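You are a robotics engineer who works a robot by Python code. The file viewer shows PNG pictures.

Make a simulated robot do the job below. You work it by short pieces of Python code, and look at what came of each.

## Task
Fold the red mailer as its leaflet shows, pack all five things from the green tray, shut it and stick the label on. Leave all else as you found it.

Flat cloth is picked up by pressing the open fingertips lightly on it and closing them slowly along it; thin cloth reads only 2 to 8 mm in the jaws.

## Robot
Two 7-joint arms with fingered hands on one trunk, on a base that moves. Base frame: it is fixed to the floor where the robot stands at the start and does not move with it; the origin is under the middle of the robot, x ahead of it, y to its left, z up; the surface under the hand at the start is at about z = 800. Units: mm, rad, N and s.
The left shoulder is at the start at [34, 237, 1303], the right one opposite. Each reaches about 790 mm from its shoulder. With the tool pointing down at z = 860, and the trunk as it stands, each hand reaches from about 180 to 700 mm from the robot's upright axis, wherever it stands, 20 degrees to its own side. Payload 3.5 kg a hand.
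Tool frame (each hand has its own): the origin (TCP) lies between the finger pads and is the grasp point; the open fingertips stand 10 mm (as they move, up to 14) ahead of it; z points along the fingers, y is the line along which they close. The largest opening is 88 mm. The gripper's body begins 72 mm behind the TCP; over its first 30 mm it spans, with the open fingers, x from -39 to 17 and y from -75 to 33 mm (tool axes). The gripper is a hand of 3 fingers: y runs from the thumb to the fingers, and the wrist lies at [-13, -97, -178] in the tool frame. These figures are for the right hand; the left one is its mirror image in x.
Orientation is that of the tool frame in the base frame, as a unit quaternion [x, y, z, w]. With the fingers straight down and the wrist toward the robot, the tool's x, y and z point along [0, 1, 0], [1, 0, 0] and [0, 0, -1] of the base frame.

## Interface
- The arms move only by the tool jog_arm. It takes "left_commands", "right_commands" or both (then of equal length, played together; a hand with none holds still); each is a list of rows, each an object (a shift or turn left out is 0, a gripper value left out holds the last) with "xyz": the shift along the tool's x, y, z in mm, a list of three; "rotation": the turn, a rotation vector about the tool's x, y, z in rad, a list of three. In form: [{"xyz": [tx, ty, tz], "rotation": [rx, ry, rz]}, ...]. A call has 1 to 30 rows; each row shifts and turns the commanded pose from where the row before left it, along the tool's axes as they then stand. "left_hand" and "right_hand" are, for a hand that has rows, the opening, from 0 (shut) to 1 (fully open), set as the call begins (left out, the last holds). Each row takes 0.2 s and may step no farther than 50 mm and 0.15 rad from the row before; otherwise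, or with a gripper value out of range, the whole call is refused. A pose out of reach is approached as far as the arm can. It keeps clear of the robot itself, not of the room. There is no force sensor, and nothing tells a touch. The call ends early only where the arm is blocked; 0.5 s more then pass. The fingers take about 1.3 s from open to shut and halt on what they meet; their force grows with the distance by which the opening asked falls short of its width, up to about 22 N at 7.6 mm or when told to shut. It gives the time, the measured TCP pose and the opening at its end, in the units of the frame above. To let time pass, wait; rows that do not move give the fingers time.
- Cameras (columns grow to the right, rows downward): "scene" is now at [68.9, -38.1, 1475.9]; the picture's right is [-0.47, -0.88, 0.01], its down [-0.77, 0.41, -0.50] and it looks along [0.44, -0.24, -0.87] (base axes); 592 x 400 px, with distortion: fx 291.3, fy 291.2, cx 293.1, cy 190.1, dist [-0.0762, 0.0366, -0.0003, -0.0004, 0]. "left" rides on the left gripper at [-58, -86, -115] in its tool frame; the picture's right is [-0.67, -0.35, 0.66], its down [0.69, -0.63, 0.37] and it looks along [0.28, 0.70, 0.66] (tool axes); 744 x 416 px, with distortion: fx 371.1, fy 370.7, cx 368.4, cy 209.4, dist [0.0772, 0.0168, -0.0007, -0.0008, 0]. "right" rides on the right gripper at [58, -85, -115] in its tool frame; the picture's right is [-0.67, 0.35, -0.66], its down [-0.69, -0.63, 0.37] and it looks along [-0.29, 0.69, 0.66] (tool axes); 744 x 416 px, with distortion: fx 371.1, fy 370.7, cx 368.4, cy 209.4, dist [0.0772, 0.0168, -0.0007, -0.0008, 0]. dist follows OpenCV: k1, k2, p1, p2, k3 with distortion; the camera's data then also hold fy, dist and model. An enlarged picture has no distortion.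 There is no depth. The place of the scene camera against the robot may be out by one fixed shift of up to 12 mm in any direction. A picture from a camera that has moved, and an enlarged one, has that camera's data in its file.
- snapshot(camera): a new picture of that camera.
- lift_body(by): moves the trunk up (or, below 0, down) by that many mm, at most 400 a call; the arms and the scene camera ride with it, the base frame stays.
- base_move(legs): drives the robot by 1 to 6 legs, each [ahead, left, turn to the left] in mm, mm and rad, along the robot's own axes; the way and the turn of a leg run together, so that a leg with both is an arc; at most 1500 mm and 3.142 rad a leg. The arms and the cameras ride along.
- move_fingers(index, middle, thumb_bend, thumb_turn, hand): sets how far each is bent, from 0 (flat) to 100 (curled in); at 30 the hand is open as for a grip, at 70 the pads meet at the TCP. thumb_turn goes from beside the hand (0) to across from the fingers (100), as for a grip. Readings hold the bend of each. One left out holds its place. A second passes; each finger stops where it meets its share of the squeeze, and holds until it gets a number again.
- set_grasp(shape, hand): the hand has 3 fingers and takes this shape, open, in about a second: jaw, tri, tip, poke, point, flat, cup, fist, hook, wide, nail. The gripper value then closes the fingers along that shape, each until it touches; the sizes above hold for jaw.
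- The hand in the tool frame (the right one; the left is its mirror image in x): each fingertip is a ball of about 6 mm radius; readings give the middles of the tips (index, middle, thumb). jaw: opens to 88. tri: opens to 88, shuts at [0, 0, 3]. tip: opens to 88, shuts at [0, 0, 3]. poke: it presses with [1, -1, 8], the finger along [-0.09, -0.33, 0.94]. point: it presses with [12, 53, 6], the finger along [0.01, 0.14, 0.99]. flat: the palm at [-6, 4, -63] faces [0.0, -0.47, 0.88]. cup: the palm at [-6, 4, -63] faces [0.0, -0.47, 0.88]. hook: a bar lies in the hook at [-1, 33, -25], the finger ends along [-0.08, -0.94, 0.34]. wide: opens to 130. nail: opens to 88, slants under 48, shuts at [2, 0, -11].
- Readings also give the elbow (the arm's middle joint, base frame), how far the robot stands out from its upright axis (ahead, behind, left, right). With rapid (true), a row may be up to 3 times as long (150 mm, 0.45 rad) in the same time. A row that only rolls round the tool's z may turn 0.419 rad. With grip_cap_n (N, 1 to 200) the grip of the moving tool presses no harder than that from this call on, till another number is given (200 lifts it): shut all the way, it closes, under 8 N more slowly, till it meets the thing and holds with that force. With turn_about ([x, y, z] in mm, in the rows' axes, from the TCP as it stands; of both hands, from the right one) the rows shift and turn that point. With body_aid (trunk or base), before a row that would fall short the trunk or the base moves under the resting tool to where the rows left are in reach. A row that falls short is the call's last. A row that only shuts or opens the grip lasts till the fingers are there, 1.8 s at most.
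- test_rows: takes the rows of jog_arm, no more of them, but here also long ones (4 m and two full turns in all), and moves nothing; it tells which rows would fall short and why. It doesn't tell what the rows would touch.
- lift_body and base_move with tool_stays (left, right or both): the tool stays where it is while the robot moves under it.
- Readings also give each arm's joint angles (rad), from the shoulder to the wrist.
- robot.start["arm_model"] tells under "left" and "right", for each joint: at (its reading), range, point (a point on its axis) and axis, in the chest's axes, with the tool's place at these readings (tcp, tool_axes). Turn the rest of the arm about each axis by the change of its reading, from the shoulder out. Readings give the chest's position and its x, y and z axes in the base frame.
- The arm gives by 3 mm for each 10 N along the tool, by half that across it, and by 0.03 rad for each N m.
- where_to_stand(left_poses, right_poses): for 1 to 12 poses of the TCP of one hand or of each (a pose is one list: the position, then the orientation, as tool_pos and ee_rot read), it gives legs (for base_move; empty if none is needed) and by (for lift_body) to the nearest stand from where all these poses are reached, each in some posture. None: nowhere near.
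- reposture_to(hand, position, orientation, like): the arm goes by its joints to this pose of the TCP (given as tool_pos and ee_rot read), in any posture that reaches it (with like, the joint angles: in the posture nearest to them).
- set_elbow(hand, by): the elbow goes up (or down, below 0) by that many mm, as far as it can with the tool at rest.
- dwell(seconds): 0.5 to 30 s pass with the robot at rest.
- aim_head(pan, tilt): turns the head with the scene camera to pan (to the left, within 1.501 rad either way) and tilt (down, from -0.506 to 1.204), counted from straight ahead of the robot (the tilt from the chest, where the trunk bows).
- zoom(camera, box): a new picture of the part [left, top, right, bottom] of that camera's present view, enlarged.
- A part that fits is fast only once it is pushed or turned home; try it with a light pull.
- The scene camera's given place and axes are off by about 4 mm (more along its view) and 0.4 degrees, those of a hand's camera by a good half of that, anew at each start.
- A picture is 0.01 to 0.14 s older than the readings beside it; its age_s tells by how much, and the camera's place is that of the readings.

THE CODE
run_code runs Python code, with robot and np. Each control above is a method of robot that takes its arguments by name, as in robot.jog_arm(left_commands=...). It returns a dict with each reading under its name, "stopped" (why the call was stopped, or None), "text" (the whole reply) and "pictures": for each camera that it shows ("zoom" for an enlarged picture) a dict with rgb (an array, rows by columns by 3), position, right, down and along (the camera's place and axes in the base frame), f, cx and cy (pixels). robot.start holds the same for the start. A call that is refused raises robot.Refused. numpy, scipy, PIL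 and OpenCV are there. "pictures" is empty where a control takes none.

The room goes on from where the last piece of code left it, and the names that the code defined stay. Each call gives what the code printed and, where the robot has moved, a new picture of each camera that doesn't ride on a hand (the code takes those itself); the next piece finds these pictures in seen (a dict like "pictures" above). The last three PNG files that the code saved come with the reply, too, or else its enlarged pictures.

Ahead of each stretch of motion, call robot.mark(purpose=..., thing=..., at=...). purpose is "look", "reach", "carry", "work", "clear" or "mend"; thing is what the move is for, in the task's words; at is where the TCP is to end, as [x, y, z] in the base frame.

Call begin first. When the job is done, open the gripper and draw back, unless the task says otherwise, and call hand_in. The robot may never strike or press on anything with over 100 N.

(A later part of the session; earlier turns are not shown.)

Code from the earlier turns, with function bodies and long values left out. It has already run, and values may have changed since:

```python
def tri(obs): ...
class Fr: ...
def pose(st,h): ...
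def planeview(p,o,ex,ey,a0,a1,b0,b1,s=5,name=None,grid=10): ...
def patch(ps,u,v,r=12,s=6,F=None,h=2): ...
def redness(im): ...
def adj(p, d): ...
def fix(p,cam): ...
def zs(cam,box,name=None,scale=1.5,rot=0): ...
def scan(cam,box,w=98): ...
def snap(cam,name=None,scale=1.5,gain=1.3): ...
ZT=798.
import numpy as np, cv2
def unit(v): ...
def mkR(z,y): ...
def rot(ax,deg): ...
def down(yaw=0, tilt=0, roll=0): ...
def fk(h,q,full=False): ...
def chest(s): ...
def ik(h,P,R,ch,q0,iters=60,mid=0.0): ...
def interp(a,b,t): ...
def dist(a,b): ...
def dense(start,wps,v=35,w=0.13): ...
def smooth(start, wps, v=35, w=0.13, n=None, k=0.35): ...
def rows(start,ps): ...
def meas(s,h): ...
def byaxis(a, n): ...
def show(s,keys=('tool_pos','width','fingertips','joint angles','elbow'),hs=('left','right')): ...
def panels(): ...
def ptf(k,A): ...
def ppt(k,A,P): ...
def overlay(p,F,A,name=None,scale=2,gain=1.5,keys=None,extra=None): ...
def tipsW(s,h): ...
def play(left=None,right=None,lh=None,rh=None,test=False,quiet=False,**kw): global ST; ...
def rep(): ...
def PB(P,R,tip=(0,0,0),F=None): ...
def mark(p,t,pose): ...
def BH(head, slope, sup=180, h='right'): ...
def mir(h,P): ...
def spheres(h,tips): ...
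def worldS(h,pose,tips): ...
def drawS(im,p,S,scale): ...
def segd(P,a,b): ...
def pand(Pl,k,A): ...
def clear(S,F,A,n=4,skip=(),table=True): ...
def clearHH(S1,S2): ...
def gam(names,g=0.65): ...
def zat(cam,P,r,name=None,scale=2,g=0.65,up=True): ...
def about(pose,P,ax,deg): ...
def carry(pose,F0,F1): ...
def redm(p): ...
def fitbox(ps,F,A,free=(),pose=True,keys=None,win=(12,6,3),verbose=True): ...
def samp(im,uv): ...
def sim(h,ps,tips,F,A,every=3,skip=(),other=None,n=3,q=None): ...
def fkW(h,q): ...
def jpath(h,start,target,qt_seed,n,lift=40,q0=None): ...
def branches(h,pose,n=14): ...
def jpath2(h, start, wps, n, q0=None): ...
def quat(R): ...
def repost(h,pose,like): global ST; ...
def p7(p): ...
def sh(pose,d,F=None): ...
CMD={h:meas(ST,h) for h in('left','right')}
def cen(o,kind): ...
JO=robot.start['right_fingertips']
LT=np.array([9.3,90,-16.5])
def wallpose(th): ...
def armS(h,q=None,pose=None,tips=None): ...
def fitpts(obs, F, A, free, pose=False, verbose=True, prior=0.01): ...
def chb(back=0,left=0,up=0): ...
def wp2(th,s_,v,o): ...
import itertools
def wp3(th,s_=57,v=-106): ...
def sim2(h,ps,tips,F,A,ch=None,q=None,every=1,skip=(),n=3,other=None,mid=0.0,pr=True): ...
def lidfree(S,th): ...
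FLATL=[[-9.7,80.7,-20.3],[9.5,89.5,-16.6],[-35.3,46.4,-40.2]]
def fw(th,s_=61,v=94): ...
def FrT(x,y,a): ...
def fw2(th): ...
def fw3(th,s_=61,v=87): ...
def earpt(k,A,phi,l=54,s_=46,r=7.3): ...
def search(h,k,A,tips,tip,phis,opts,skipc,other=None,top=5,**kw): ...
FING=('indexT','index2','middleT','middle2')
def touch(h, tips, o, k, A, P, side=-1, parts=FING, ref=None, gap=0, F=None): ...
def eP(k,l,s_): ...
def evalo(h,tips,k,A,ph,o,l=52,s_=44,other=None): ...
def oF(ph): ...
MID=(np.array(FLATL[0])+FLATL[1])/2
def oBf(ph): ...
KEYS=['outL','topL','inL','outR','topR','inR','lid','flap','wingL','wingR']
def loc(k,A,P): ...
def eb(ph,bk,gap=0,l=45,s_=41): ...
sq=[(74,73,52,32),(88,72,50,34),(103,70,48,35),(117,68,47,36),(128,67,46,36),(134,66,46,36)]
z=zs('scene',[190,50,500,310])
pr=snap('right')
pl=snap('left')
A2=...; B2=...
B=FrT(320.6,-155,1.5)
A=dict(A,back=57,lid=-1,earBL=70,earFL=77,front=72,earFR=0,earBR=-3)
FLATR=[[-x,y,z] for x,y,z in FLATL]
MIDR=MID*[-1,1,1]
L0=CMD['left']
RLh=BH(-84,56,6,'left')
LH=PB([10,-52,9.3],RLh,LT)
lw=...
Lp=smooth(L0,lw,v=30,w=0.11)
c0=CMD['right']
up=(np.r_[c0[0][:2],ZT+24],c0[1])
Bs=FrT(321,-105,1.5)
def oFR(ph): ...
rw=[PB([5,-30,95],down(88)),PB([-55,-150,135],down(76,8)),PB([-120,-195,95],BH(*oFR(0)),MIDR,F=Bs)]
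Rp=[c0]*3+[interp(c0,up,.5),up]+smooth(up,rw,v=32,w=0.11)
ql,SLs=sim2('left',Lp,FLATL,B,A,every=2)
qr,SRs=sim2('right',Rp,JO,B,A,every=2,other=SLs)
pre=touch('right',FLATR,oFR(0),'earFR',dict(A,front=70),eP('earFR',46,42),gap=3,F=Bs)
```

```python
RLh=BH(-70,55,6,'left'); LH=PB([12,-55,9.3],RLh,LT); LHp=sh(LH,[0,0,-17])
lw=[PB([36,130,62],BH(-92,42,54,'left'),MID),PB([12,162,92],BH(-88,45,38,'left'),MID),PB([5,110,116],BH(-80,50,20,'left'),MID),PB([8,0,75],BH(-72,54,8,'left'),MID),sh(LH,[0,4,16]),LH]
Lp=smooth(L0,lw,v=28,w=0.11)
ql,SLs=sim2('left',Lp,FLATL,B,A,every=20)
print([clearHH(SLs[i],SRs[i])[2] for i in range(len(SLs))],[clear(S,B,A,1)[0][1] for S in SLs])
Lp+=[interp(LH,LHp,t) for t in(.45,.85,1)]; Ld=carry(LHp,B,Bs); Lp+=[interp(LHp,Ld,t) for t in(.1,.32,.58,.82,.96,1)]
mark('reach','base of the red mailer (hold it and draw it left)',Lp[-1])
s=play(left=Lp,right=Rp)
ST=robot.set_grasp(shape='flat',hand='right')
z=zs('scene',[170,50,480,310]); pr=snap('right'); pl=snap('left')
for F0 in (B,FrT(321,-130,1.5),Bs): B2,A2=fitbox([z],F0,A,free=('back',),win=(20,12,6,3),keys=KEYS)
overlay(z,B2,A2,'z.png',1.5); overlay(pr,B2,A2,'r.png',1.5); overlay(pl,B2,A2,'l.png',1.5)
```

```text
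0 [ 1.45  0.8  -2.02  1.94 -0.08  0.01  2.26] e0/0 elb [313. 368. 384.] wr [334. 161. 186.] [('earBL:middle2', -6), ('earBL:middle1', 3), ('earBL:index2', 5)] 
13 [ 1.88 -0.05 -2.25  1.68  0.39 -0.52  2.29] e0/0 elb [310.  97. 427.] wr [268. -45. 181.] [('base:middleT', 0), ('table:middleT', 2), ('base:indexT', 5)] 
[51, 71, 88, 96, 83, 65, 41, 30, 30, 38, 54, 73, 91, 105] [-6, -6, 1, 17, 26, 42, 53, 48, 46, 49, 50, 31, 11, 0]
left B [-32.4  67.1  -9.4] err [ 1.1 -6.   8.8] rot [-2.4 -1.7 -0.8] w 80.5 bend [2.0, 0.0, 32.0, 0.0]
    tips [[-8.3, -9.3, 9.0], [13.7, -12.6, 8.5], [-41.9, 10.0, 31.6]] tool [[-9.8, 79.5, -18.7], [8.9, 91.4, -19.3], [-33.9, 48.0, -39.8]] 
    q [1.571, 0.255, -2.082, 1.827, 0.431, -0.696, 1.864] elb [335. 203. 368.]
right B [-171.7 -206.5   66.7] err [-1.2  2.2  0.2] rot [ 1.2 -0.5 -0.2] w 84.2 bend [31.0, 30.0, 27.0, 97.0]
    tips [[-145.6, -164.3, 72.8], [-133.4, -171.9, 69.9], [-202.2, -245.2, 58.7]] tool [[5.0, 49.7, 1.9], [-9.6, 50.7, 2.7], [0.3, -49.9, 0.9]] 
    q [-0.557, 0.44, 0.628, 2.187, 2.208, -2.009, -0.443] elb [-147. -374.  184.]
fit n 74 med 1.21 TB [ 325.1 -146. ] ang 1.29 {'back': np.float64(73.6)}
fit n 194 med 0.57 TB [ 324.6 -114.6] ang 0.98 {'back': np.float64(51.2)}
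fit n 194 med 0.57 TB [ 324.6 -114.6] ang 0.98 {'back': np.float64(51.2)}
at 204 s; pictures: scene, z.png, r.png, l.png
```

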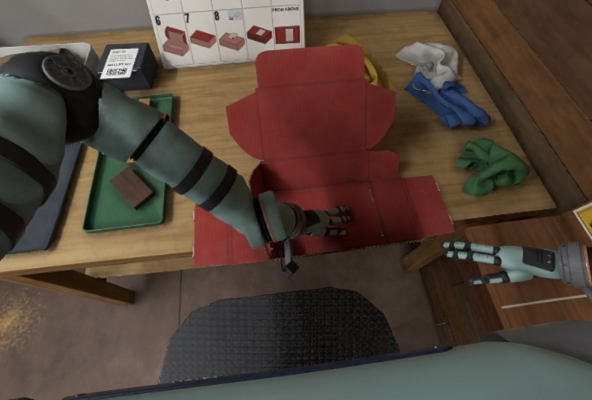

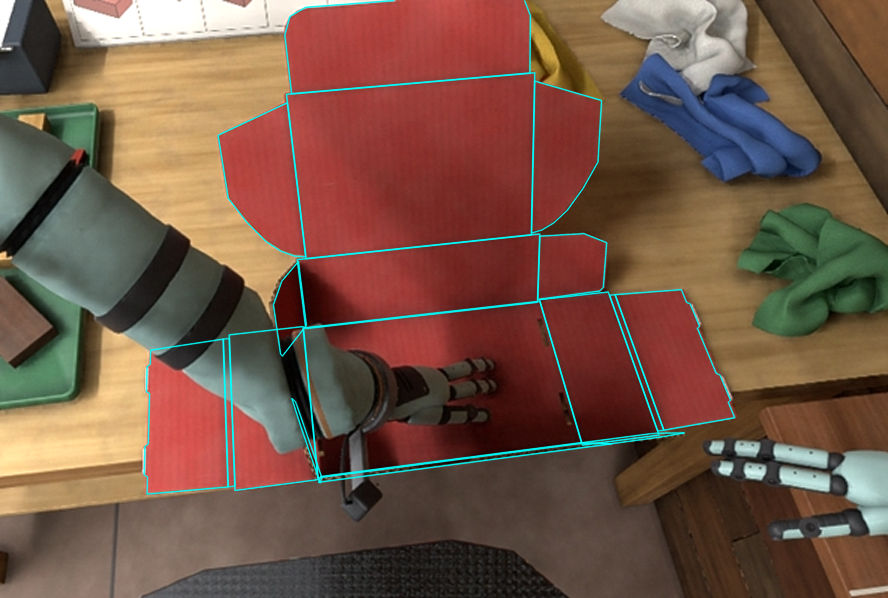

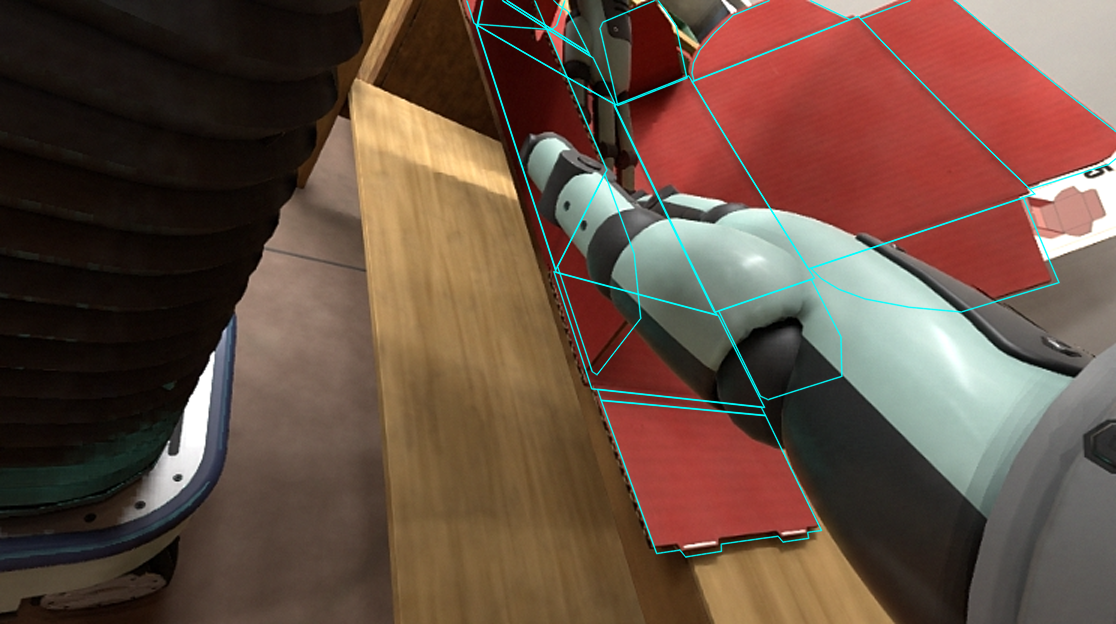

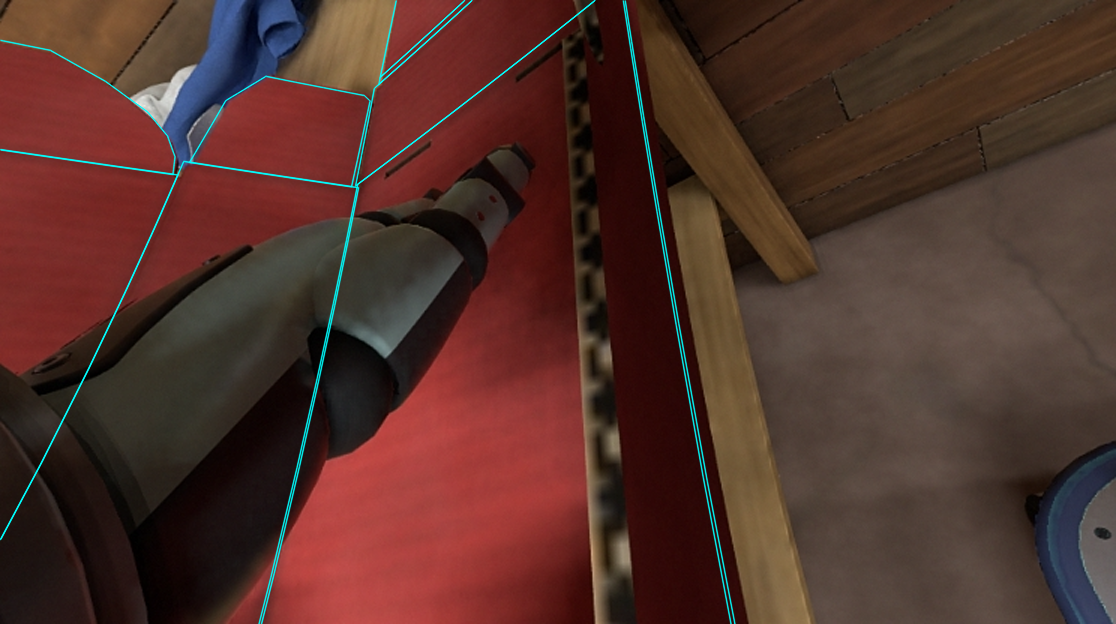

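```python
B=B2; A=dict(A,back=51.5,lid=-1.5)
k=1.5
_,A2=fitpts([(pl,'front',([-150,-121],[-150,121]),592/k,300/k),(pl,'front',([-150,-121],[-150,121]),575/k,60/k)],B,A,('front',))
A['front']=float(A2['front'])
print(ST['right_fingertips'],ST['right_bend'])
Lrel=sh(CMD['left'],[0.5,-8,0])
pre=touch('right',FLATR,oFR(0),'earFR',dict(A,front=A['front']-2),eP('earFR',44,42),gap=3)
ap=smooth(CMD['right'],[sh(pre,[-14,-10,14]),pre],v=24,w=0.11)
sq=[(2,77),(12,81),(27,84),(44,85),(61,84),(78,83),(95,81),(111,79),(124,78),(133,77),(137,77)]
As=[dict(A,earFR=a,front=b) for a,b in sq]
sw=[touch('right',FLATR,oFR(a['earFR']),'earFR',a,eP('earFR',np.interp(a['earFR'],[0,60],[45,50]),41)) for a in As]
Rp=ap+sw
SL=armS('left')
qr,_=sim2('right',Rp,FLATR,B,[A]*len(ap)+As,every=2,other=SL)
play(right=Rp,test=True)
```

```text
res [ 0.1 -0.1] TB [ 324.6 -114.6] ang 0.98 {'front': 73.2}
[[9.2, 79.0, -17.8], [-8.4, 85.0, -11.9], [41.8, 42.5, -37.1]] [2.0, 4.0, 34.0, 15.0]
0 [-0.53  0.41  0.6   2.16  2.15 -2.02 -0.46] e0/0 elb [-143. -367.  176.] wr [ 118. -482.  214.] [('earFR:middleT', 16), ('earFR:middle2', 25), ('earFR:indexT', 34)] ('middleT', 'thumbT', 157)
2 [-0.49  0.3   0.55  2.09  2.01 -2.03 -0.55] e0/0 elb [-131. -336.  154.] wr [ 123. -468.  173.] [('earFR:middleT', 8), ('earFR:middle2', 10), ('earFR:index2', 27)] ('middleT', 'thumbT', 135)
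4 [-0.44  0.3   0.53  2.07  1.99 -2.03 -0.53] e0/0 elb [-118. -338.  148.] wr [ 139. -465.  170.] [('earFR:middleT', 0), ('earFR:middle2', 2), ('earFR:indexT', 19)] ('middleT', 'thumbT', 127)
6 [-0.33  0.4   0.49  2.    2.02 -2.06 -0.54] e0/0 elb [ -83. -367.  146.] wr [ 181. -474.  178.] [('earFR:middleT', 0), ('earFR:middle2', 6), ('earFR:indexT', 17)] ('middleT', 'indexT', 119)
8 [-0.19  0.46  0.4   1.93  2.02 -2.11 -0.55] e0/0 elb [ -38. -386.  142.] wr [ 235. -464.  186.] [('earFR:middleT', 0), ('earFR:middle2', 8), ('earFR:indexT', 11)] ('middleT', 'indexT', 98)
10 [-0.08  0.53  0.26  1.9   2.05 -2.15 -0.56] e0/0 elb [  -0. -400.  145.] wr [ 281. -436.  195.] [('earFR:middleT', 0), ('earFR:indexT', 4), ('earFR:middle2', 9)] ('middleT', 'indexT', 68)
12 [-0.02  0.59  0.13  1.91  2.07 -2.15 -0.59] e0/0 elb [  21. -411.  152.] wr [ 304. -406.  201.] [('earFR:indexT', 0), ('earFR:middleT', 2), ('earFR:index2', 5)] ('middleT', 'index2', 46)
14 [ 0.01  0.61  0.08  1.91  2.08 -2.15 -0.62] e0/0 elb [  28. -416.  155.] wr [ 311. -394.  202.] [('earFR:indexT', 0), ('earFR:index2', 5), ('earFR:middleT', 5)] ('middleT', 'index2', 40)
every row is in reach
right fingertips at the last pose, as now bent (base frame): [[218.0, -269.0, 852.0], [237.0, -265.0, 847.0], [179.0, -301.0, 869.0]]
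at 204 s; pictures: scene
```

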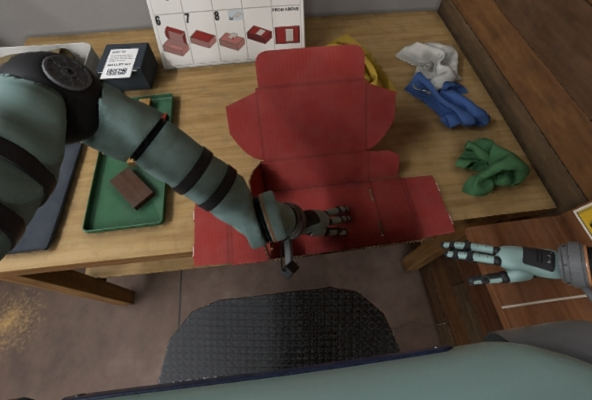

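```python
mark('work','front-right ear of the red mailer',Rp[-1])
s=play(left=[interp(CMD['left'],Lrel,t) for t in(.5,1)],right=Rp)
z=zs('scene',[230,120,480,290]); pr=snap('right'); pl=snap('left')
B2,A2=fitbox([z,pl],B,dict(A,earFR=134,front=73),free=('back',),win=(10,6,3),keys=KEYS)
overlay(z,B2,A2,'z.png',1.5); overlay(pr,B2,A2,'r.png',1.5); overlay(pl,B2,A2,'l.png',1.5)
```

```text
left B [-37.   21.9  -9. ] err [ 1.5 -2.6  9.2] rot [-3.3 -2.1 -0.2] w 0.0 bend [0.0, 0.0, 32.0, 0.0]
    tips [[-11.9, -53.8, 10.8], [8.7, -54.8, 7.4], [-45.7, -34.7, 32.9]] tool [[-10.3, 79.4, -18.6], [8.1, 89.0, -16.1], [-33.9, 48.0, -39.8]] 
    q [1.559, 0.248, -2.066, 1.82, 0.429, -0.721, 1.874] elb [339. 201. 364.]
right B [ -40.3 -174.2   32. ] err [-1.2  1.8  3.3] rot [ 1.2 -0.5 -0.3] w 80.6 bend [0.0, 0.0, 32.0, 0.0]
    tips [[-55.1, -95.4, 61.5], [-37.1, -85.2, 54.7], [-76.7, -132.2, 74.2]] tool [[10.0, 81.1, -24.7], [-8.6, 89.8, -17.3], [33.7, 46.5, -39.5]] 
    q [0.0, 0.548, 0.141, 1.932, 2.117, -2.251, -0.569] elb [  28. -400.  143.]
fit n 126 med 0.38 TB [ 324.1 -115.2] ang 1.02 {'back': np.float64(50.0)}
at 208 s; pictures: scene, z.png, r.png, l.png
```

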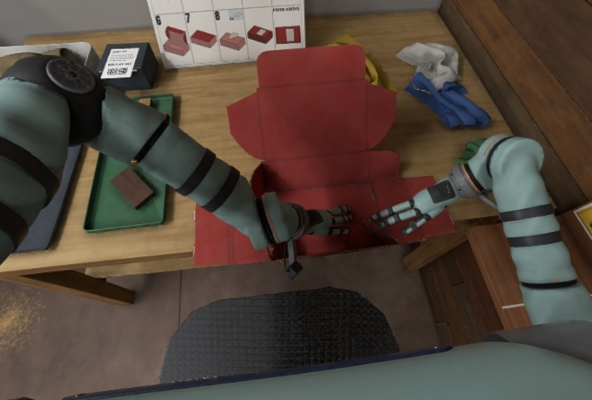

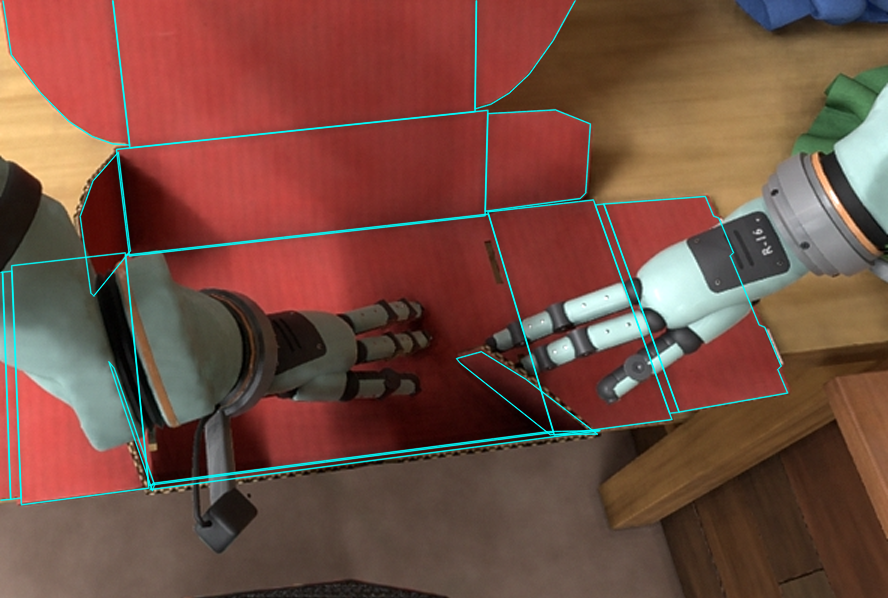

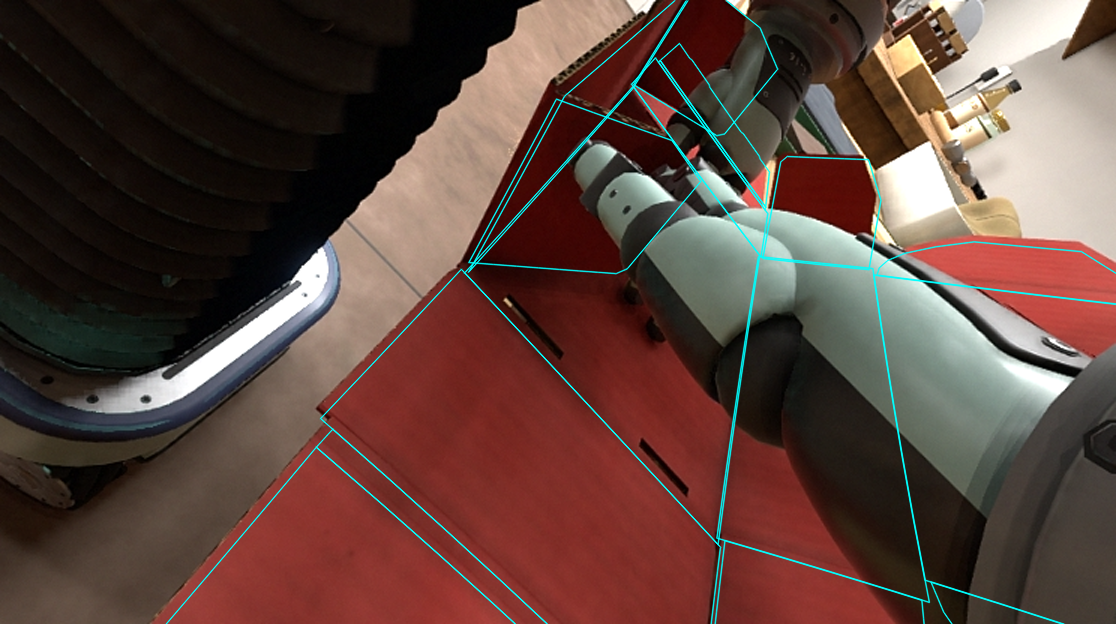

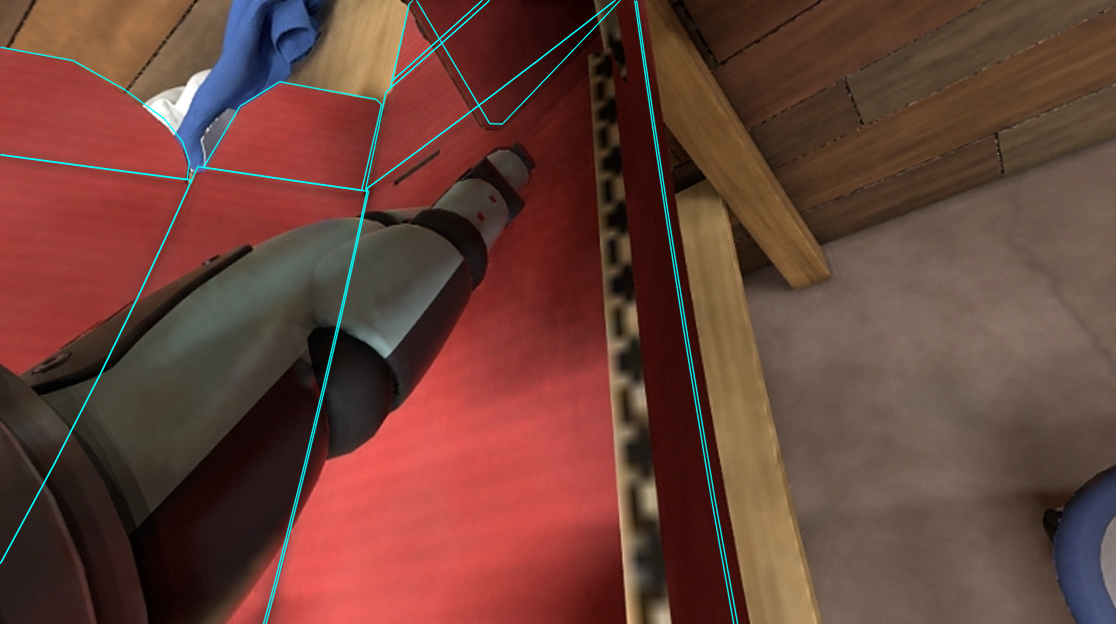

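```python
A=dict(A,back=51,front=72,earFR=73)
def earfor(h,tips,pose,k,A,lo=-10,hi=160):
    S=[x for x in worldS(h,pose,tips) if x[2] in FING]; P=B.l(np.array([x[0] for x in S])); r=np.array([x[1] for x in S])
    for ph in np.arange(hi,lo,-1.):
        if (pand(P,k,dict(A,**{k:ph}))-r).min()<=0: return ph
    return None
sq=[(-3,52),(5,58),(14,64),(26,70),(42,75),(60,77),(78,75),(96,71),(112,67),(126,63),(134,61)]
def ebR(ph,bk,of,gap=0,l=45,s_=39):
    o=[np.interp(ph,[0,52,128],y) for y in of]; return touch('right',FLATR,o,'earBR',dict(A,back=bk,earBR=ph),eP('earBR',l,s_),gap=gap)
for of in ([[116,110,92],[30,36,40],[75,65,60]],[[122,112,92],[26,34,40],[90,70,60]]):
    print(of)
    ps=[ebR(a,b,of) for a,b in sq]
    for (a,b),p_ in zip(sq,ps):
        row=[]
        for db in(-12,0,12):
            Ai=dict(A,back=max(51,b+db)); ph=earfor('right',FLATR,p_,'earBR',Ai)
            if ph is None: row.append(None); continue
            Ai['earBR']=ph; S=worldS('right',p_,FLATR); T=B.l(p_[0]+np.array(FLATR)@p_[1].T); L_=loc('earBR',Ai,T).round(0)
            row.append((ph,L_[0,:2].tolist(),clear([x for x in S if x[2] not in FING],B,Ai,1)[0]))
        print('  ',a,b,row)
    sim2('right',ps[:3],FLATR,B,[dict(A,earBR=a,back=b) for a,b in sq],n=4,q=np.array([.5,.6,0,1.1,2.3,-2.1,.3]))
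```

```text
[[116, 110, 92], [30, 36, 40], [75, 65, 60]]
   -3 52 [(np.float64(-2.0), [46.0, 44.0], ('earBR:index1', 7)), (np.float64(-3.0), [46.0, 44.0], ('earBR:index1', 7)), None]
   5 58 [(np.float64(12.0), [47.0, 45.0], ('earBR:index1', 11)), (np.float64(5.0), [47.0, 45.0], ('earBR:index1', 10)), (np.float64(-6.0), [49.0, 43.0], ('earBR:index1', 9))]
   14 64 [(np.float64(24.0), [50.0, 43.0], ('earBR:thumbT', 13)), (np.float64(14.0), [48.0, 45.0], ('earBR:thumbT', 15)), (np.float64(3.0), [48.0, 45.0], ('earBR:index1', 14))]
   26 70 [(np.float64(35.0), [53.0, 42.0], ('earBR:thumbT', 14)), (np.float64(26.0), [50.0, 46.0], ('earBR:thumbT', 16)), (np.float64(15.0), [48.0, 48.0], ('earBR:thumbT', 18))]
   42 75 [(np.float64(49.0), [57.0, 39.0], ('earBR:thumbT', 18)), (np.float64(42.0), [51.0, 46.0], ('earBR:thumbT', 19)), (np.float64(33.0), [46.0, 51.0], ('earBR:thumbT', 23))]
   60 77 [(np.float64(64.0), [59.0, 36.0], ('earBR:thumbT', 23)), (np.float64(60.0), [52.0, 46.0], ('earBR:thumbT', 23)), (np.float64(53.0), [45.0, 54.0], ('earBR:thumbT', 27))]
   78 75 [(np.float64(79.0), [61.0, 34.0], ('earBR:thumbT', 28)), (np.float64(78.0), [53.0, 46.0], ('earBR:thumbT', 27)), (np.float64(75.0), [44.0, 55.0], ('earBR:thumbT', 31))]
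   96 71 [(np.float64(95.0), [62.0, 32.0], ('earBR:thumbT', 35)), (np.float64(96.0), [54.0, 45.0], ('earBR:thumbT', 32)), (np.float64(97.0), [43.0, 55.0], ('earBR:thumbT', 35))]
   112 67 [(np.float64(109.0), [62.0, 31.0], ('earBR:thumbT', 42)), (np.float64(112.0), [54.0, 44.0], ('earBR:thumbT', 40)), (np.float64(118.0), [43.0, 55.0], ('wingR:middle1', 41))]
   126 63 [(np.float64(121.0), [62.0, 31.0], ('earFR:thumb2', 43)), (np.float64(126.0), [54.0, 43.0], ('earFR:thumb2', 43)), (np.float64(135.0), [43.0, 54.0], ('wingR:middle1', 39))]
   134 61 [(np.float64(129.0), [60.0, 33.0], ('earFR:thumb2', 44)), (np.float64(134.0), [53.0, 43.0], ('earFR:thumb2', 44)), (np.float64(144.0), [43.0, 53.0], ('wingR:middle1', 37))]
0 [ 0.81  0.81 -0.87  0.63  2.83 -2.15 -0.22] e21/5 elb [ 231. -412.  261.] wr [ 482. -473.  134.] [('earBR:index2', 0), ('earBR:indexT', 2), ('table:middleT', 2), ('table:middle2', 5)] 
1 [ 0.78  0.85 -0.84  0.7   2.83 -2.15 -0.2 ] e16/4 elb [ 222. -424.  263.] wr [ 476. -478.  140.] [('earBR:indexT', 0), ('earBR:index2', 0), ('earBR:index1', 10), ('table:middleT', 11)] 
2 [ 0.75  0.88 -0.81  0.76  2.83 -2.15 -0.2 ] e10/3 elb [ 213. -433.  264.] wr [ 470. -483.  144.] [('earBR:indexT', 0), ('earBR:index2', 1), ('earBR:thumbT', 15), ('earBR:index1', 15)] 
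[[122, 112, 92], [26, 34, 40], [90, 70, 60]]
   -3 52 [(np.float64(-2.0), [45.0, 46.0], ('earBR:index1', 9)), (np.float64(-3.0), [45.0, 46.0], ('earBR:index1', 9)), None]
   5 58 [(np.float64(12.0), [46.0, 47.0], ('earBR:index1', 14)), (np.float64(5.0), [47.0, 46.0], ('earBR:index1', 13)), (np.float64(-7.0), [48.0, 45.0], ('earBR:index1', 11))]
   14 64 [(np.float64(25.0), [49.0, 45.0], ('earBR:thumbT', 14)), (np.float64(14.0), [48.0, 47.0], ('earBR:thumbT', 17)), (np.float64(2.0), [48.0, 47.0], ('earBR:index1', 15))]
   26 70 [(np.float64(35.0), [53.0, 43.0], ('earBR:thumbT', 15)), (np.float64(26.0), [49.0, 47.0], ('earBR:thumbT', 18)), (np.float64(15.0), [47.0, 49.0], ('earBR:thumbT', 21))]
   42 75 [(np.float64(48.0), [56.0, 40.0], ('earBR:thumbT', 18)), (np.float64(42.0), [51.0, 47.0], ('earBR:thumbT', 21)), (np.float64(32.0), [46.0, 52.0], ('earBR:thumbT', 24))]
   60 77 [(np.float64(64.0), [59.0, 37.0], ('earBR:thumbT', 23)), (np.float64(60.0), [52.0, 47.0], ('earBR:thumbT', 24)), (np.float64(53.0), [44.0, 54.0], ('earBR:thumbT', 28))]
   78 75 [(np.float64(79.0), [61.0, 35.0], ('earBR:thumbT', 28)), (np.float64(78.0), [53.0, 46.0], ('earBR:thumbT', 28)), (np.float64(75.0), [43.0, 55.0], ('earBR:thumbT', 32))]
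   96 71 [(np.float64(95.0), [62.0, 33.0], ('earBR:thumbT', 34)), (np.float64(96.0), [54.0, 45.0], ('earBR:thumbT', 32)), (np.float64(97.0), [43.0, 55.0], ('earBR:thumbT', 36))]
   112 67 [(np.float64(109.0), [62.0, 32.0], ('earBR:thumbT', 42)), (np.float64(112.0), [54.0, 44.0], ('earBR:thumbT', 40)), (np.float64(118.0), [43.0, 55.0], ('wingR:middle1', 41))]
   126 63 [(np.float64(121.0), [62.0, 31.0], ('earFR:thumb2', 43)), (np.float64(126.0), [54.0, 43.0], ('earFR:thumb2', 43)), (np.float64(135.0), [43.0, 54.0], ('wingR:middle1', 39))]
   134 61 [(np.float64(129.0), [60.0, 33.0], ('earFR:thumb2', 44)), (np.float64(134.0), [53.0, 43.0], ('earFR:thumb2', 44)), (np.float64(144.0), [43.0, 53.0], ('wingR:middle1', 37))]
0 [ 0.78  0.85 -0.88  0.76  2.83 -2.15  0.05] e35/10 elb [ 223. -423.  263.] wr [ 480. -459.  139.] [('earBR:index2', 0), ('earBR:indexT', 0), ('table:middleT', 3), ('table:middle2', 6)] 
1 [ 0.76  0.88 -0.85  0.81  2.83 -2.15  0.05] e31/9 elb [ 216. -431.  264.] wr [ 475. -464.  144.] [('earBR:indexT', 0), ('earBR:index2', 1), ('table:middleT', 11), ('earBR:index1', 13)] 
2 [ 0.73  0.91 -0.82  0.85  2.83 -2.15  0.02] e23/7 elb [ 208. -438.  264.] wr [ 468. -471.  148.] [('earBR:indexT', 0), ('earBR:index2', 2), ('earBR:middleT', 14), ('earBR:middle2', 15)]
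at 208 s; pictures: none, as the robot has not moved
```

```python
of=[[106,104,92],[28,35,40],[70,62,60]]
def ebR2(ph,bk,gap=0): return ebR(ph,bk,of,gap,l=np.interp(ph,[0,40],[50,45]),s_=np.interp(ph,[0,40],[43,39]))
pre=ebR2(-4,50,3)
w=[touch('right',FLATR,[96,49,3],'earFR',dict(A,earFR=112),eP('earFR',52,42)),touch('right',FLATR,[96,46,12],'earFR',dict(A,earFR=80),eP('earFR',57,42)),
   PB([5,-185,52],BH(98,40,28),MIDR),PB([70,-218,46],BH(102,33,50),MIDR),PB([122,-216,34],BH(105,29,66),MIDR),sh(pre,[5,-18,1]),pre]
ap=smooth(CMD['right'],w,v=27,w=0.12)
sw=[ebR2(a,b) for a,b in sq[1:6]]
Rp=ap+sw
qr,SS=sim2('right',Rp,FLATR,B,[A]*len(ap)+[dict(A,earBR=a,back=b) for a,b in sq[1:6]],every=1,other=armS('left'))
play(right=Rp,test=True)
```

```text
0 [ 0.02  0.66  0.08  1.87  2.14 -2.15 -0.63] e0/0 elb [  34. -427.  165.] wr [ 318. -409.  206.] [('earFR:index2', -3), ('earFR:middle1', -2), ('earFR:middle2', 0)] ('middleT', 'index2', 49)
1 [ 0.01  0.72  0.11  1.79  2.21 -2.15 -0.61] e0/0 elb [  32. -439.  176.] wr [ 318. -438.  201.] [('earFR:middle2', -7), ('earFR:indexT', -7), ('earFR:index2', -3)] ('middleT', 'index2', 71)
2 [ 0.03  0.76  0.1   1.69  2.28 -2.15 -0.58] e0/0 elb [  37. -448.  184.] wr [ 324. -464.  193.] [('earFR:middleT', -4), ('earFR:middle2', 5), ('earFR:indexT', 9)] ('middleT', 'indexT', 87)
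3 [ 0.09  0.8   0.06  1.55  2.35 -2.15 -0.56] e0/0 elb [  54. -456.  194.] wr [ 340. -487.  182.] [('earFR:middleT', 18), ('earFR:indexT', 20), ('earFR:index2', 27)] ('middleT', 'indexT', 102)
4 [ 0.17  0.84 -0.01  1.39  2.42 -2.15 -0.53] e0/0 elb [  76. -462.  205.] wr [ 357. -506.  172.] [('earFR:indexT', 38), ('outR:middleT', 39), ('earFR:middleT', 41)] ('middleT', 'middleT', 115)
5 [ 0.26  0.89 -0.11  1.23  2.5  -2.15 -0.51] e0/0 elb [ 101. -466.  218.] wr [ 378. -522.  163.] [('outR:middleT', 36), ('topR:middleT', 37), ('table:middleT', 38)] ('middleT', 'middleT', 128)
6 [ 0.39  0.93 -0.27  1.05  2.6  -2.15 -0.5 ] e0/0 elb [ 131. -467.  234.] wr [ 398. -535.  155.] [('topR:middleT', 34), ('outR:middleT', 34), ('inR:middleT', 34)] ('middleT', 'middleT', 141)
7 [ 0.55  0.95 -0.51  0.83  2.75 -2.15 -0.52] e0/0 elb [ 166. -461.  253.] wr [ 419. -546.  146.] [('earBR:middleT', 27), ('inR:middleT', 30), ('topR:middleT', 31)] ('middleT', 'middleT', 156)
8 [ 0.65  0.93 -0.66  0.69  2.83 -2.15 -0.48] e6/2 elb [ 190. -450.  261.] wr [ 434. -545.  142.] [('earBR:middleT', 16), ('earBR:middle2', 26), ('table:middleT', 28)] ('indexT', 'middleT', 167)
9 [ 0.7   0.9  -0.69  0.63  2.83 -2.15 -0.39] e16/4 elb [ 204. -439.  261.] wr [ 446. -536.  140.] [('earBR:middleT', 15), ('earBR:indexT', 18), ('table:middleT', 22)] ('indexT', 'middleT', 175)
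10 [ 0.75  0.84 -0.72  0.56  2.83 -2.15 -0.31] e21/5 elb [ 218. -424.  257.] wr [ 457. -520.  132.] [('earBR:indexT', 6), ('table:middleT', 10), ('earBR:index2', 12)] ('indexT', 'middleT', 172)
11 [ 0.77  0.79 -0.74  0.51  2.83 -2.15 -0.28] e18/4 elb [ 226. -410.  251.] wr [ 464. -501.  119.] [('table:middleT', 0), ('table:middle2', 3), ('earBR:index2', 8)] ('indexT', 'middleT', 155)
12 [ 0.77  0.77 -0.74  0.52  2.83 -2.15 -0.27] e14/3 elb [ 227. -407.  249.] wr [ 466. -494.  115.] [('table:middleT', -1), ('table:middle2', 2), ('earBR:index2', 5)] ('indexT', 'middleT', 145)
13 [ 0.71  0.84 -0.69  0.66  2.83 -2.15 -0.22] e8/2 elb [ 209. -426.  250.] wr [ 458. -500.  126.] [('earBR:index2', 0), ('earBR:indexT', 1), ('earBR:index1', 13)] ('indexT', 'middleT', 139)
14 [ 0.67  0.87 -0.67  0.74  2.83 -2.15 -0.21] e2/1 elb [ 199. -436.  251.] wr [ 451. -504.  132.] [('earBR:indexT', 0), ('earBR:index2', 1), ('earBR:index1', 16)] ('indexT', 'middleT', 133)
15 [ 0.6   0.93 -0.64  0.9   2.8  -2.07 -0.22] e0/0 elb [ 178. -453.  253.] wr [ 438. -502.  140.] [('earBR:indexT', 0), ('earBR:index2', 2), ('earBR:middleT', 14)] ('indexT', 'middleT', 125)
16 [ 0.51  0.99 -0.6   1.09  2.72 -1.95 -0.25] e0/0 elb [ 153. -470.  255.] wr [ 420. -493.  150.] [('earBR:indexT', 0), ('earBR:index2', 5), ('earBR:middleT', 11)] ('middleT', 'middleT', 112)
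17 [ 0.42  1.05 -0.56  1.26  2.65 -1.83 -0.25] e0/0 elb [ 130. -483.  259.] wr [ 399. -481.  159.] [('earBR:indexT', 0), ('earBR:index2', 6), ('earBR:middleT', 7)] ('middleT', 'middleT', 99)
right hand would fall short: row 10, 11 (row 10: the arm is stretched; short by 6.0 mm and 0.035 rad; another posture of the arm reaches the last pose; with body_aid the robot looks for a place from which the rows are in reach)
right fingertips at the last pose, as now bent (base frame): [[306.0, -347.0, 861.0], [317.0, -346.0, 841.0], [278.0, -366.0, 889.0]]
at 208 s; pictures: scene
```

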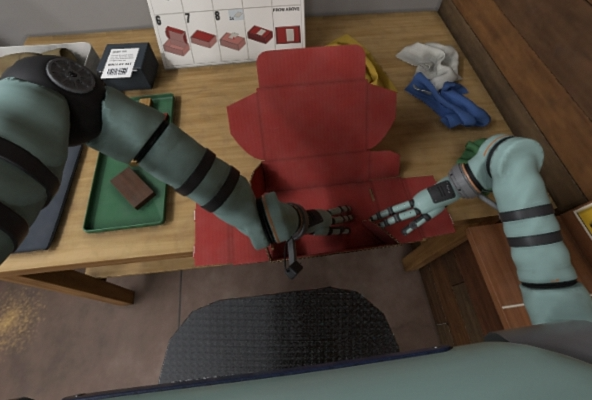

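```python
res=[]
Ai=dict(A,back=50,earBR=-4)
for o in itertools.product((94,100,106),(30,38,46),(20,45,70,100)):
  for l,s_ in ((52,50),(58,46)):
    p_=touch('right',FLATR,o,'earBR',Ai,eP('earBR',l,s_),gap=2); S=worldS('right',p_,FLATR)
    q,e,r,pts=ik('right',p_[0],p_[1],chest(ST),np.array([.6,.85,-.5,.8,2.6,-2.1,-.3]))
    c=clear([x for x in S if x[2] not in FING],B,Ai,1)[0]; ct=[x for x in clear(S,B,Ai,30) if x[0].startswith('table')][:1]
    T=B.l(p_[0]+np.array(FLATR)@p_[1].T)
    if e<1 and c[1]>=5 and (not ct or ct[0][1]>=5): res.append((round(q[3],2),o,(l,s_),q.round(2).tolist(),c,ct,clear(S,B,Ai,1),loc('earBR',Ai,T).round(0).tolist()))
res.sort(key=lambda x:-x[0])
for r in res[:14]: print(r)
```

```text
(np.float64(1.1), (106, 46, 100), (52, 50), [0.66, 0.99, -0.68, 1.1, 2.53, -1.87, 0.46], ('earBR:middle1', 14), [('table:middleT', 5)], [('earBR:index2', 2)], [[48.0, 56.0, -15.0], [56.0, 44.0, -30.0], [53.0, 86.0, 21.0]])
(np.float64(1.04), (100, 38, 100), (52, 50), [0.6, 0.96, -0.63, 1.04, 2.65, -1.86, 0.43], ('earBR:middle1', 14), [('table:middleT', 5)], [('earBR:index2', 2)], [[49.0, 57.0, -14.0], [55.0, 43.0, -29.0], [60.0, 86.0, 21.0]])
(np.float64(0.98), (94, 30, 100), (52, 50), [0.54, 0.94, -0.58, 0.98, 2.76, -1.85, 0.4], ('earBR:index1', 13), [('table:middleT', 5)], [('earBR:index2', 2)], [[50.0, 58.0, -14.0], [54.0, 42.0, -29.0], [67.0, 85.0, 21.0]])
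(np.float64(0.91), (106, 38, 100), (52, 50), [0.69, 0.92, -0.68, 0.91, 2.7, -2.01, 0.4], ('earBR:middle1', 15), [('table:middleT', 6)], [('earBR:index2', 2)], [[49.0, 57.0, -13.0], [55.0, 43.0, -28.0], [61.0, 87.0, 21.0]])
(np.float64(0.83), (100, 30, 100), (52, 50), [0.64, 0.89, -0.64, 0.83, 2.82, -2.03, 0.39], ('earBR:index1', 15), [('table:middleT', 6)], [('earBR:index2', 2)], [[50.0, 58.0, -13.0], [54.0, 42.0, -28.0], [68.0, 86.0, 21.0]])
(np.float64(0.82), (100, 46, 45), (52, 50), [0.68, 0.81, -0.46, 0.82, 2.34, -1.96, -0.52], ('earBR:index1', 11), [('table:middleT', 5)], [('earBR:index2', 2)], [[52.0, 50.0, -18.0], [52.0, 50.0, -39.0], [74.0, 58.0, 23.0]])
(np.float64(0.77), (94, 46, 20), (52, 50), [0.67, 0.76, -0.36, 0.77, 2.24, -1.91, -0.93], ('earBR:index1', 10), [('table:middleT', 6)], [('earBR:index2', 2)], [[54.0, 47.0, -21.0], [50.0, 53.0, -40.0], [83.0, 47.0, 17.0]])
(np.float64(0.65), (106, 46, 45), (52, 50), [0.77, 0.76, -0.49, 0.65, 2.35, -2.08, -0.6], ('earBR:index1', 14), [('table:middleT', 6)], [('earBR:index2', 2)], [[53.0, 50.0, -16.0], [51.0, 50.0, -37.0], [77.0, 60.0, 23.0]])
(np.float64(0.61), (106, 38, 70), (52, 50), [0.77, 0.78, -0.59, 0.61, 2.6, -2.15, -0.18], ('earBR:index1', 15), [('table:middleT', 5)], [('earBR:index2', 2)], [[51.0, 53.0, -14.0], [53.0, 47.0, -35.0], [71.0, 71.0, 24.0]])
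(np.float64(0.6), (100, 46, 20), (52, 50), [0.78, 0.72, -0.4, 0.6, 2.25, -2.01, -1.03], ('earBR:index1', 12), [('table:middleT', 8)], [('earBR:index2', 2)], [[55.0, 47.0, -18.0], [49.0, 53.0, -38.0], [86.0, 49.0, 17.0]])
(np.float64(0.51), (100, 38, 45), (52, 50), [0.77, 0.73, -0.45, 0.51, 2.46, -2.1, -0.64], ('earBR:index1', 12), [('table:middleT', 6)], [('earBR:index2', 2)], [[53.0, 50.0, -16.0], [51.0, 50.0, -37.0], [79.0, 57.0, 23.0]])
(np.float64(0.47), (100, 30, 70), (52, 50), [0.77, 0.77, -0.7, 0.47, 2.83, -2.15, -0.24], ('earBR:index1', 13), [('table:middleT', 5)], [('earBR:index2', 2)], [[52.0, 54.0, -14.0], [52.0, 46.0, -34.0], [75.0, 69.0, 24.0]])
(np.float64(0.44), (94, 38, 20), (52, 50), [0.78, 0.69, -0.35, 0.44, 2.35, -2.03, -1.09], ('earBR:index1', 12), [('table:middleT', 8)], [('earBR:index2', 2)], [[55.0, 46.0, -19.0], [49.0, 54.0, -39.0], [86.0, 44.0, 16.0]])
(np.float64(0.41), (94, 38, 20), (58, 46), [0.78, 0.69, -0.35, 0.41, 2.35, -2.04, -1.11], ('earBR:index1', 16), [('table:middleT', 6)], [('earBR:index2', 2)], [[61.0, 42.0, -17.0], [55.0, 50.0, -37.0], [92.0, 40.0, 18.0]])
at 208 s; pictures: none, as the robot has not moved
```

```python
of=[[104,106,92],[41,38,40],[92,68,60]]
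def ebR2(ph,bk,gap=0): return ebR(ph,bk,of,gap,l=np.interp(ph,[0,40],[52,45]),s_=np.interp(ph,[0,50],[50,39]))
pre=ebR2(-4,50.5,2.5)
w=[touch('right',FLATR,[96,49,5],'earFR',dict(A,earFR=112),eP('earFR',52,42)),touch('right',FLATR,[96,47,18],'earFR',dict(A,earFR=80),eP('earFR',57,42)),
   PB([5,-185,52],BH(98,44,40),MIDR),PB([70,-216,46],BH(100,42,66),MIDR),PB([124,-214,36],BH(102,41,86),MIDR),sh(pre,[4,-18,3]),pre]
ap=smooth(CMD['right'],w,v=27,w=0.125)
sw=[ebR2(a,b) for a,b in sq[1:6]]
Rp=ap+sw
print(max(dist(a,b)[1] for a,b in zip(Rp,Rp[1:])))
qr,SS=sim2('right',Rp,FLATR,B,[A]*len(ap)+[dict(A,earBR=a,back=b) for a,b in sq[1:6]],every=1,other=armS('left'))
play(right=Rp,test=True)
```

```text
0.13685690982102713
0 [ 0.02  0.67  0.08  1.87  2.14 -2.15 -0.6 ] e0/0 elb [  32. -427.  165.] wr [ 316. -409.  206.] [('earFR:index2', -3), ('earFR:middle1', -2), ('earFR:middle2', 0)] ('middleT', 'index2', 49)
1 [ 0.01  0.72  0.1   1.82  2.19 -2.14 -0.55] e0/0 elb [  29. -439.  176.] wr [ 315. -431.  204.] [('earFR:index2', -8), ('earFR:middle2', -5), ('earFR:indexT', -1)] ('middleT', 'index2', 66)
2 [-0.    0.76  0.1   1.77  2.24 -2.13 -0.49] e0/0 elb [  27. -448.  184.] wr [ 314. -451.  201.] [('earFR:middleT', -3), ('earFR:middle2', -3), ('earFR:indexT', 1)] ('middleT', 'indexT', 80)
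3 [ 0.02  0.8   0.09  1.7   2.28 -2.12 -0.43] e0/0 elb [  35. -456.  192.] wr [ 322. -467.  197.] [('earFR:middleT', 3), ('earFR:indexT', 10), ('earFR:middle2', 12)] ('middleT', 'indexT', 92)
4 [ 0.06  0.83  0.06  1.61  2.32 -2.12 -0.36] e0/0 elb [  47. -462.  200.] wr [ 333. -482.  193.] [('earFR:indexT', 20), ('earFR:middleT', 21), ('earFR:index2', 27)] ('middleT', 'middleT', 104)
5 [ 0.11  0.86  0.02  1.52  2.36 -2.12 -0.29] e0/0 elb [  60. -467.  207.] wr [ 345. -496.  189.] [('earFR:indexT', 35), ('outR:middleT', 38), ('earFR:middleT', 40)] ('middleT', 'middleT', 114)
6 [ 0.17  0.89 -0.03  1.43  2.4  -2.12 -0.22] e0/0 elb [  75. -470.  215.] wr [ 359. -506.  187.] [('outR:middleT', 35), ('topR:middleT', 36), ('table:middleT', 37)] ('middleT', 'middleT', 125)
7 [ 0.23  0.91 -0.08  1.34  2.43 -2.13 -0.13] e0/0 elb [  92. -472.  222.] wr [ 374. -514.  186.] [('outR:middleT', 33), ('topR:middleT', 33), ('inR:middleT', 33)] ('middleT', 'middleT', 137)
8 [ 0.3   0.92 -0.14  1.24  2.46 -2.14 -0.05] e0/0 elb [ 110. -471.  229.] wr [ 389. -521.  184.] [('inR:middleT', 30), ('topR:middleT', 30), ('outR:middleT', 31)] ('indexT', 'middleT', 148)
9 [ 0.38  0.93 -0.2   1.15  2.49 -2.15  0.03] e0/0 elb [ 128. -469.  236.] wr [ 405. -526.  183.] [('earBR:middleT', 23), ('inR:middleT', 28), ('topR:middleT', 29)] ('indexT', 'middleT', 158)
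10 [ 0.46  0.93 -0.27  1.05  2.52 -2.15  0.12] e0/0 elb [ 149. -464.  243.] wr [ 423. -526.  182.] [('earBR:middleT', 16), ('earBR:indexT', 25), ('earBR:middle2', 25)] ('indexT', 'middleT', 166)
11 [ 0.55  0.92 -0.36  0.95  2.54 -2.15  0.2 ] e0/0 elb [ 170. -456.  250.] wr [ 441. -523.  181.] [('earBR:indexT', 12), ('earBR:middleT', 17), ('earBR:index2', 20)] ('indexT', 'middleT', 173)
12 [ 0.62  0.89 -0.41  0.87  2.55 -2.15  0.3 ] e0/0 elb [ 188. -445.  252.] wr [ 458. -510.  178.] [('earBR:indexT', 5), ('earBR:index2', 11), ('table:middleT', 14)] ('indexT', 'middleT', 174)
13 [ 0.62  0.86 -0.44  0.91  2.52 -2.1   0.37] e0/0 elb [ 191. -439.  247.] wr [ 464. -486.  172.] [('earBR:index2', 6), ('table:middleT', 7), ('earBR:indexT', 10)] ('indexT', 'middleT', 159)
14 [ 0.6   0.86 -0.44  0.97  2.5  -2.07  0.38] e0/0 elb [ 186. -440.  243.] wr [ 462. -475.  170.] [('earBR:index2', 4), ('table:middleT', 5), ('earBR:indexT', 10)] ('indexT', 'middleT', 149)
15 [ 0.54  0.91 -0.41  1.08  2.54 -2.07  0.39] e0/0 elb [ 169. -454.  245.] wr [ 448. -479.  181.] [('earBR:index2', 0), ('earBR:indexT', 2), ('earBR:middle2', 9)] ('indexT', 'middleT', 142)
16 [ 0.5   0.92 -0.38  1.14  2.55 -2.08  0.33] e0/0 elb [ 158. -460.  244.] wr [ 438. -482.  183.] [('earBR:index2', 0), ('earBR:indexT', 0), ('earBR:middle2', 12)] ('indexT', 'middleT', 135)
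17 [ 0.45  0.93 -0.35  1.18  2.55 -2.09  0.25] e0/0 elb [ 146. -463.  240.] wr [ 427. -483.  181.] [('earBR:indexT', 0), ('earBR:index2', 2), ('earBR:middleT', 15)] ('indexT', 'middleT', 126)
18 [ 0.41  0.91 -0.31  1.22  2.54 -2.11  0.13] e0/0 elb [ 136. -462.  232.] wr [ 417. -481.  174.] [('earBR:indexT', 0), ('earBR:index2', 4), ('earBR:middleT', 12)] ('indexT', 'middleT', 114)
19 [ 0.34  0.9  -0.26  1.31  2.51 -2.08  0.06] e0/0 elb [ 119. -464.  224.] wr [ 401. -474.  171.] [('earBR:indexT', 0), ('earBR:index2', 6), ('earBR:middleT', 8)] ('middleT', 'middleT', 99)
every row is in reach
right fingertips at the last pose, as now bent (base frame): [[307.0, -346.0, 861.0], [316.0, -346.0, 841.0], [281.0, -363.0, 892.0]]
at 208 s; pictures: scene
```

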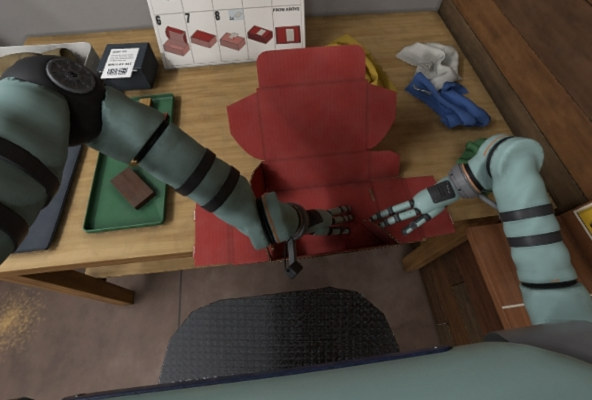

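```python
w[3]=PB([70,-219,46],BH(100,42,66),MIDR); w[4]=PB([126,-220,37],BH(102,41,86),MIDR); w[5]=sh(pre,[6,-20,3])
ap=smooth(CMD['right'],w,v=27,w=0.125)
mark('reach','back-right ear of the red mailer',ap[-1])
s=play(right=ap)
z=zs('scene',[230,100,480,290]); pr=snap('right'); pl=snap('left')
B2,A2=fitbox([z,pl,pr],B,A,free=('back',),win=(10,6,3),keys=KEYS)
overlay(z,B2,A2,'z.png',1.5); overlay(pr,B2,A2,'r.png',1.5); overlay(pl,B2,A2,'l.png',1.5)
```

```text
left B [-37.6  19.9  -9.7] err [ 0.9 -4.6  8.5] rot [-3.2 -2.1 -0.1] w 0.0 bend [0.0, 1.0, 32.0, 0.0]
    tips [[-12.4, -55.9, 9.9], [8.2, -56.9, 6.5], [-46.1, -36.9, 32.1]] tool [[-10.3, 79.4, -18.6], [8.1, 89.0, -16.1], [-33.9, 48.0, -39.8]] 
    q [1.557, 0.246, -2.068, 1.819, 0.429, -0.721, 1.874] elb [336. 200. 364.]
right B [  57.4 -215.6   53.3] err [-2.3  0.5  3.5] rot [ 1.  -0.8 -0.3] w 0.0 bend [0.0, 0.0, 32.0, 0.0]
    tips [[123.4, -167.1, 36.9], [130.7, -172.3, 18.9], [112.9, -182.9, 79.9]] tool [[9.4, 80.9, -18.6], [-8.6, 89.8, -17.3], [33.7, 46.5, -39.5]] 
    q [0.55, 0.833, -0.326, 1.028, 2.475, -2.121, 0.44] elb [ 175. -440.  232.]
fit n 190 med 0.54 TB [ 324.2 -114.5] ang 0.98 {'back': np.float64(51.1)}
at 212 s; pictures: scene, z.png, r.png, l.png
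```

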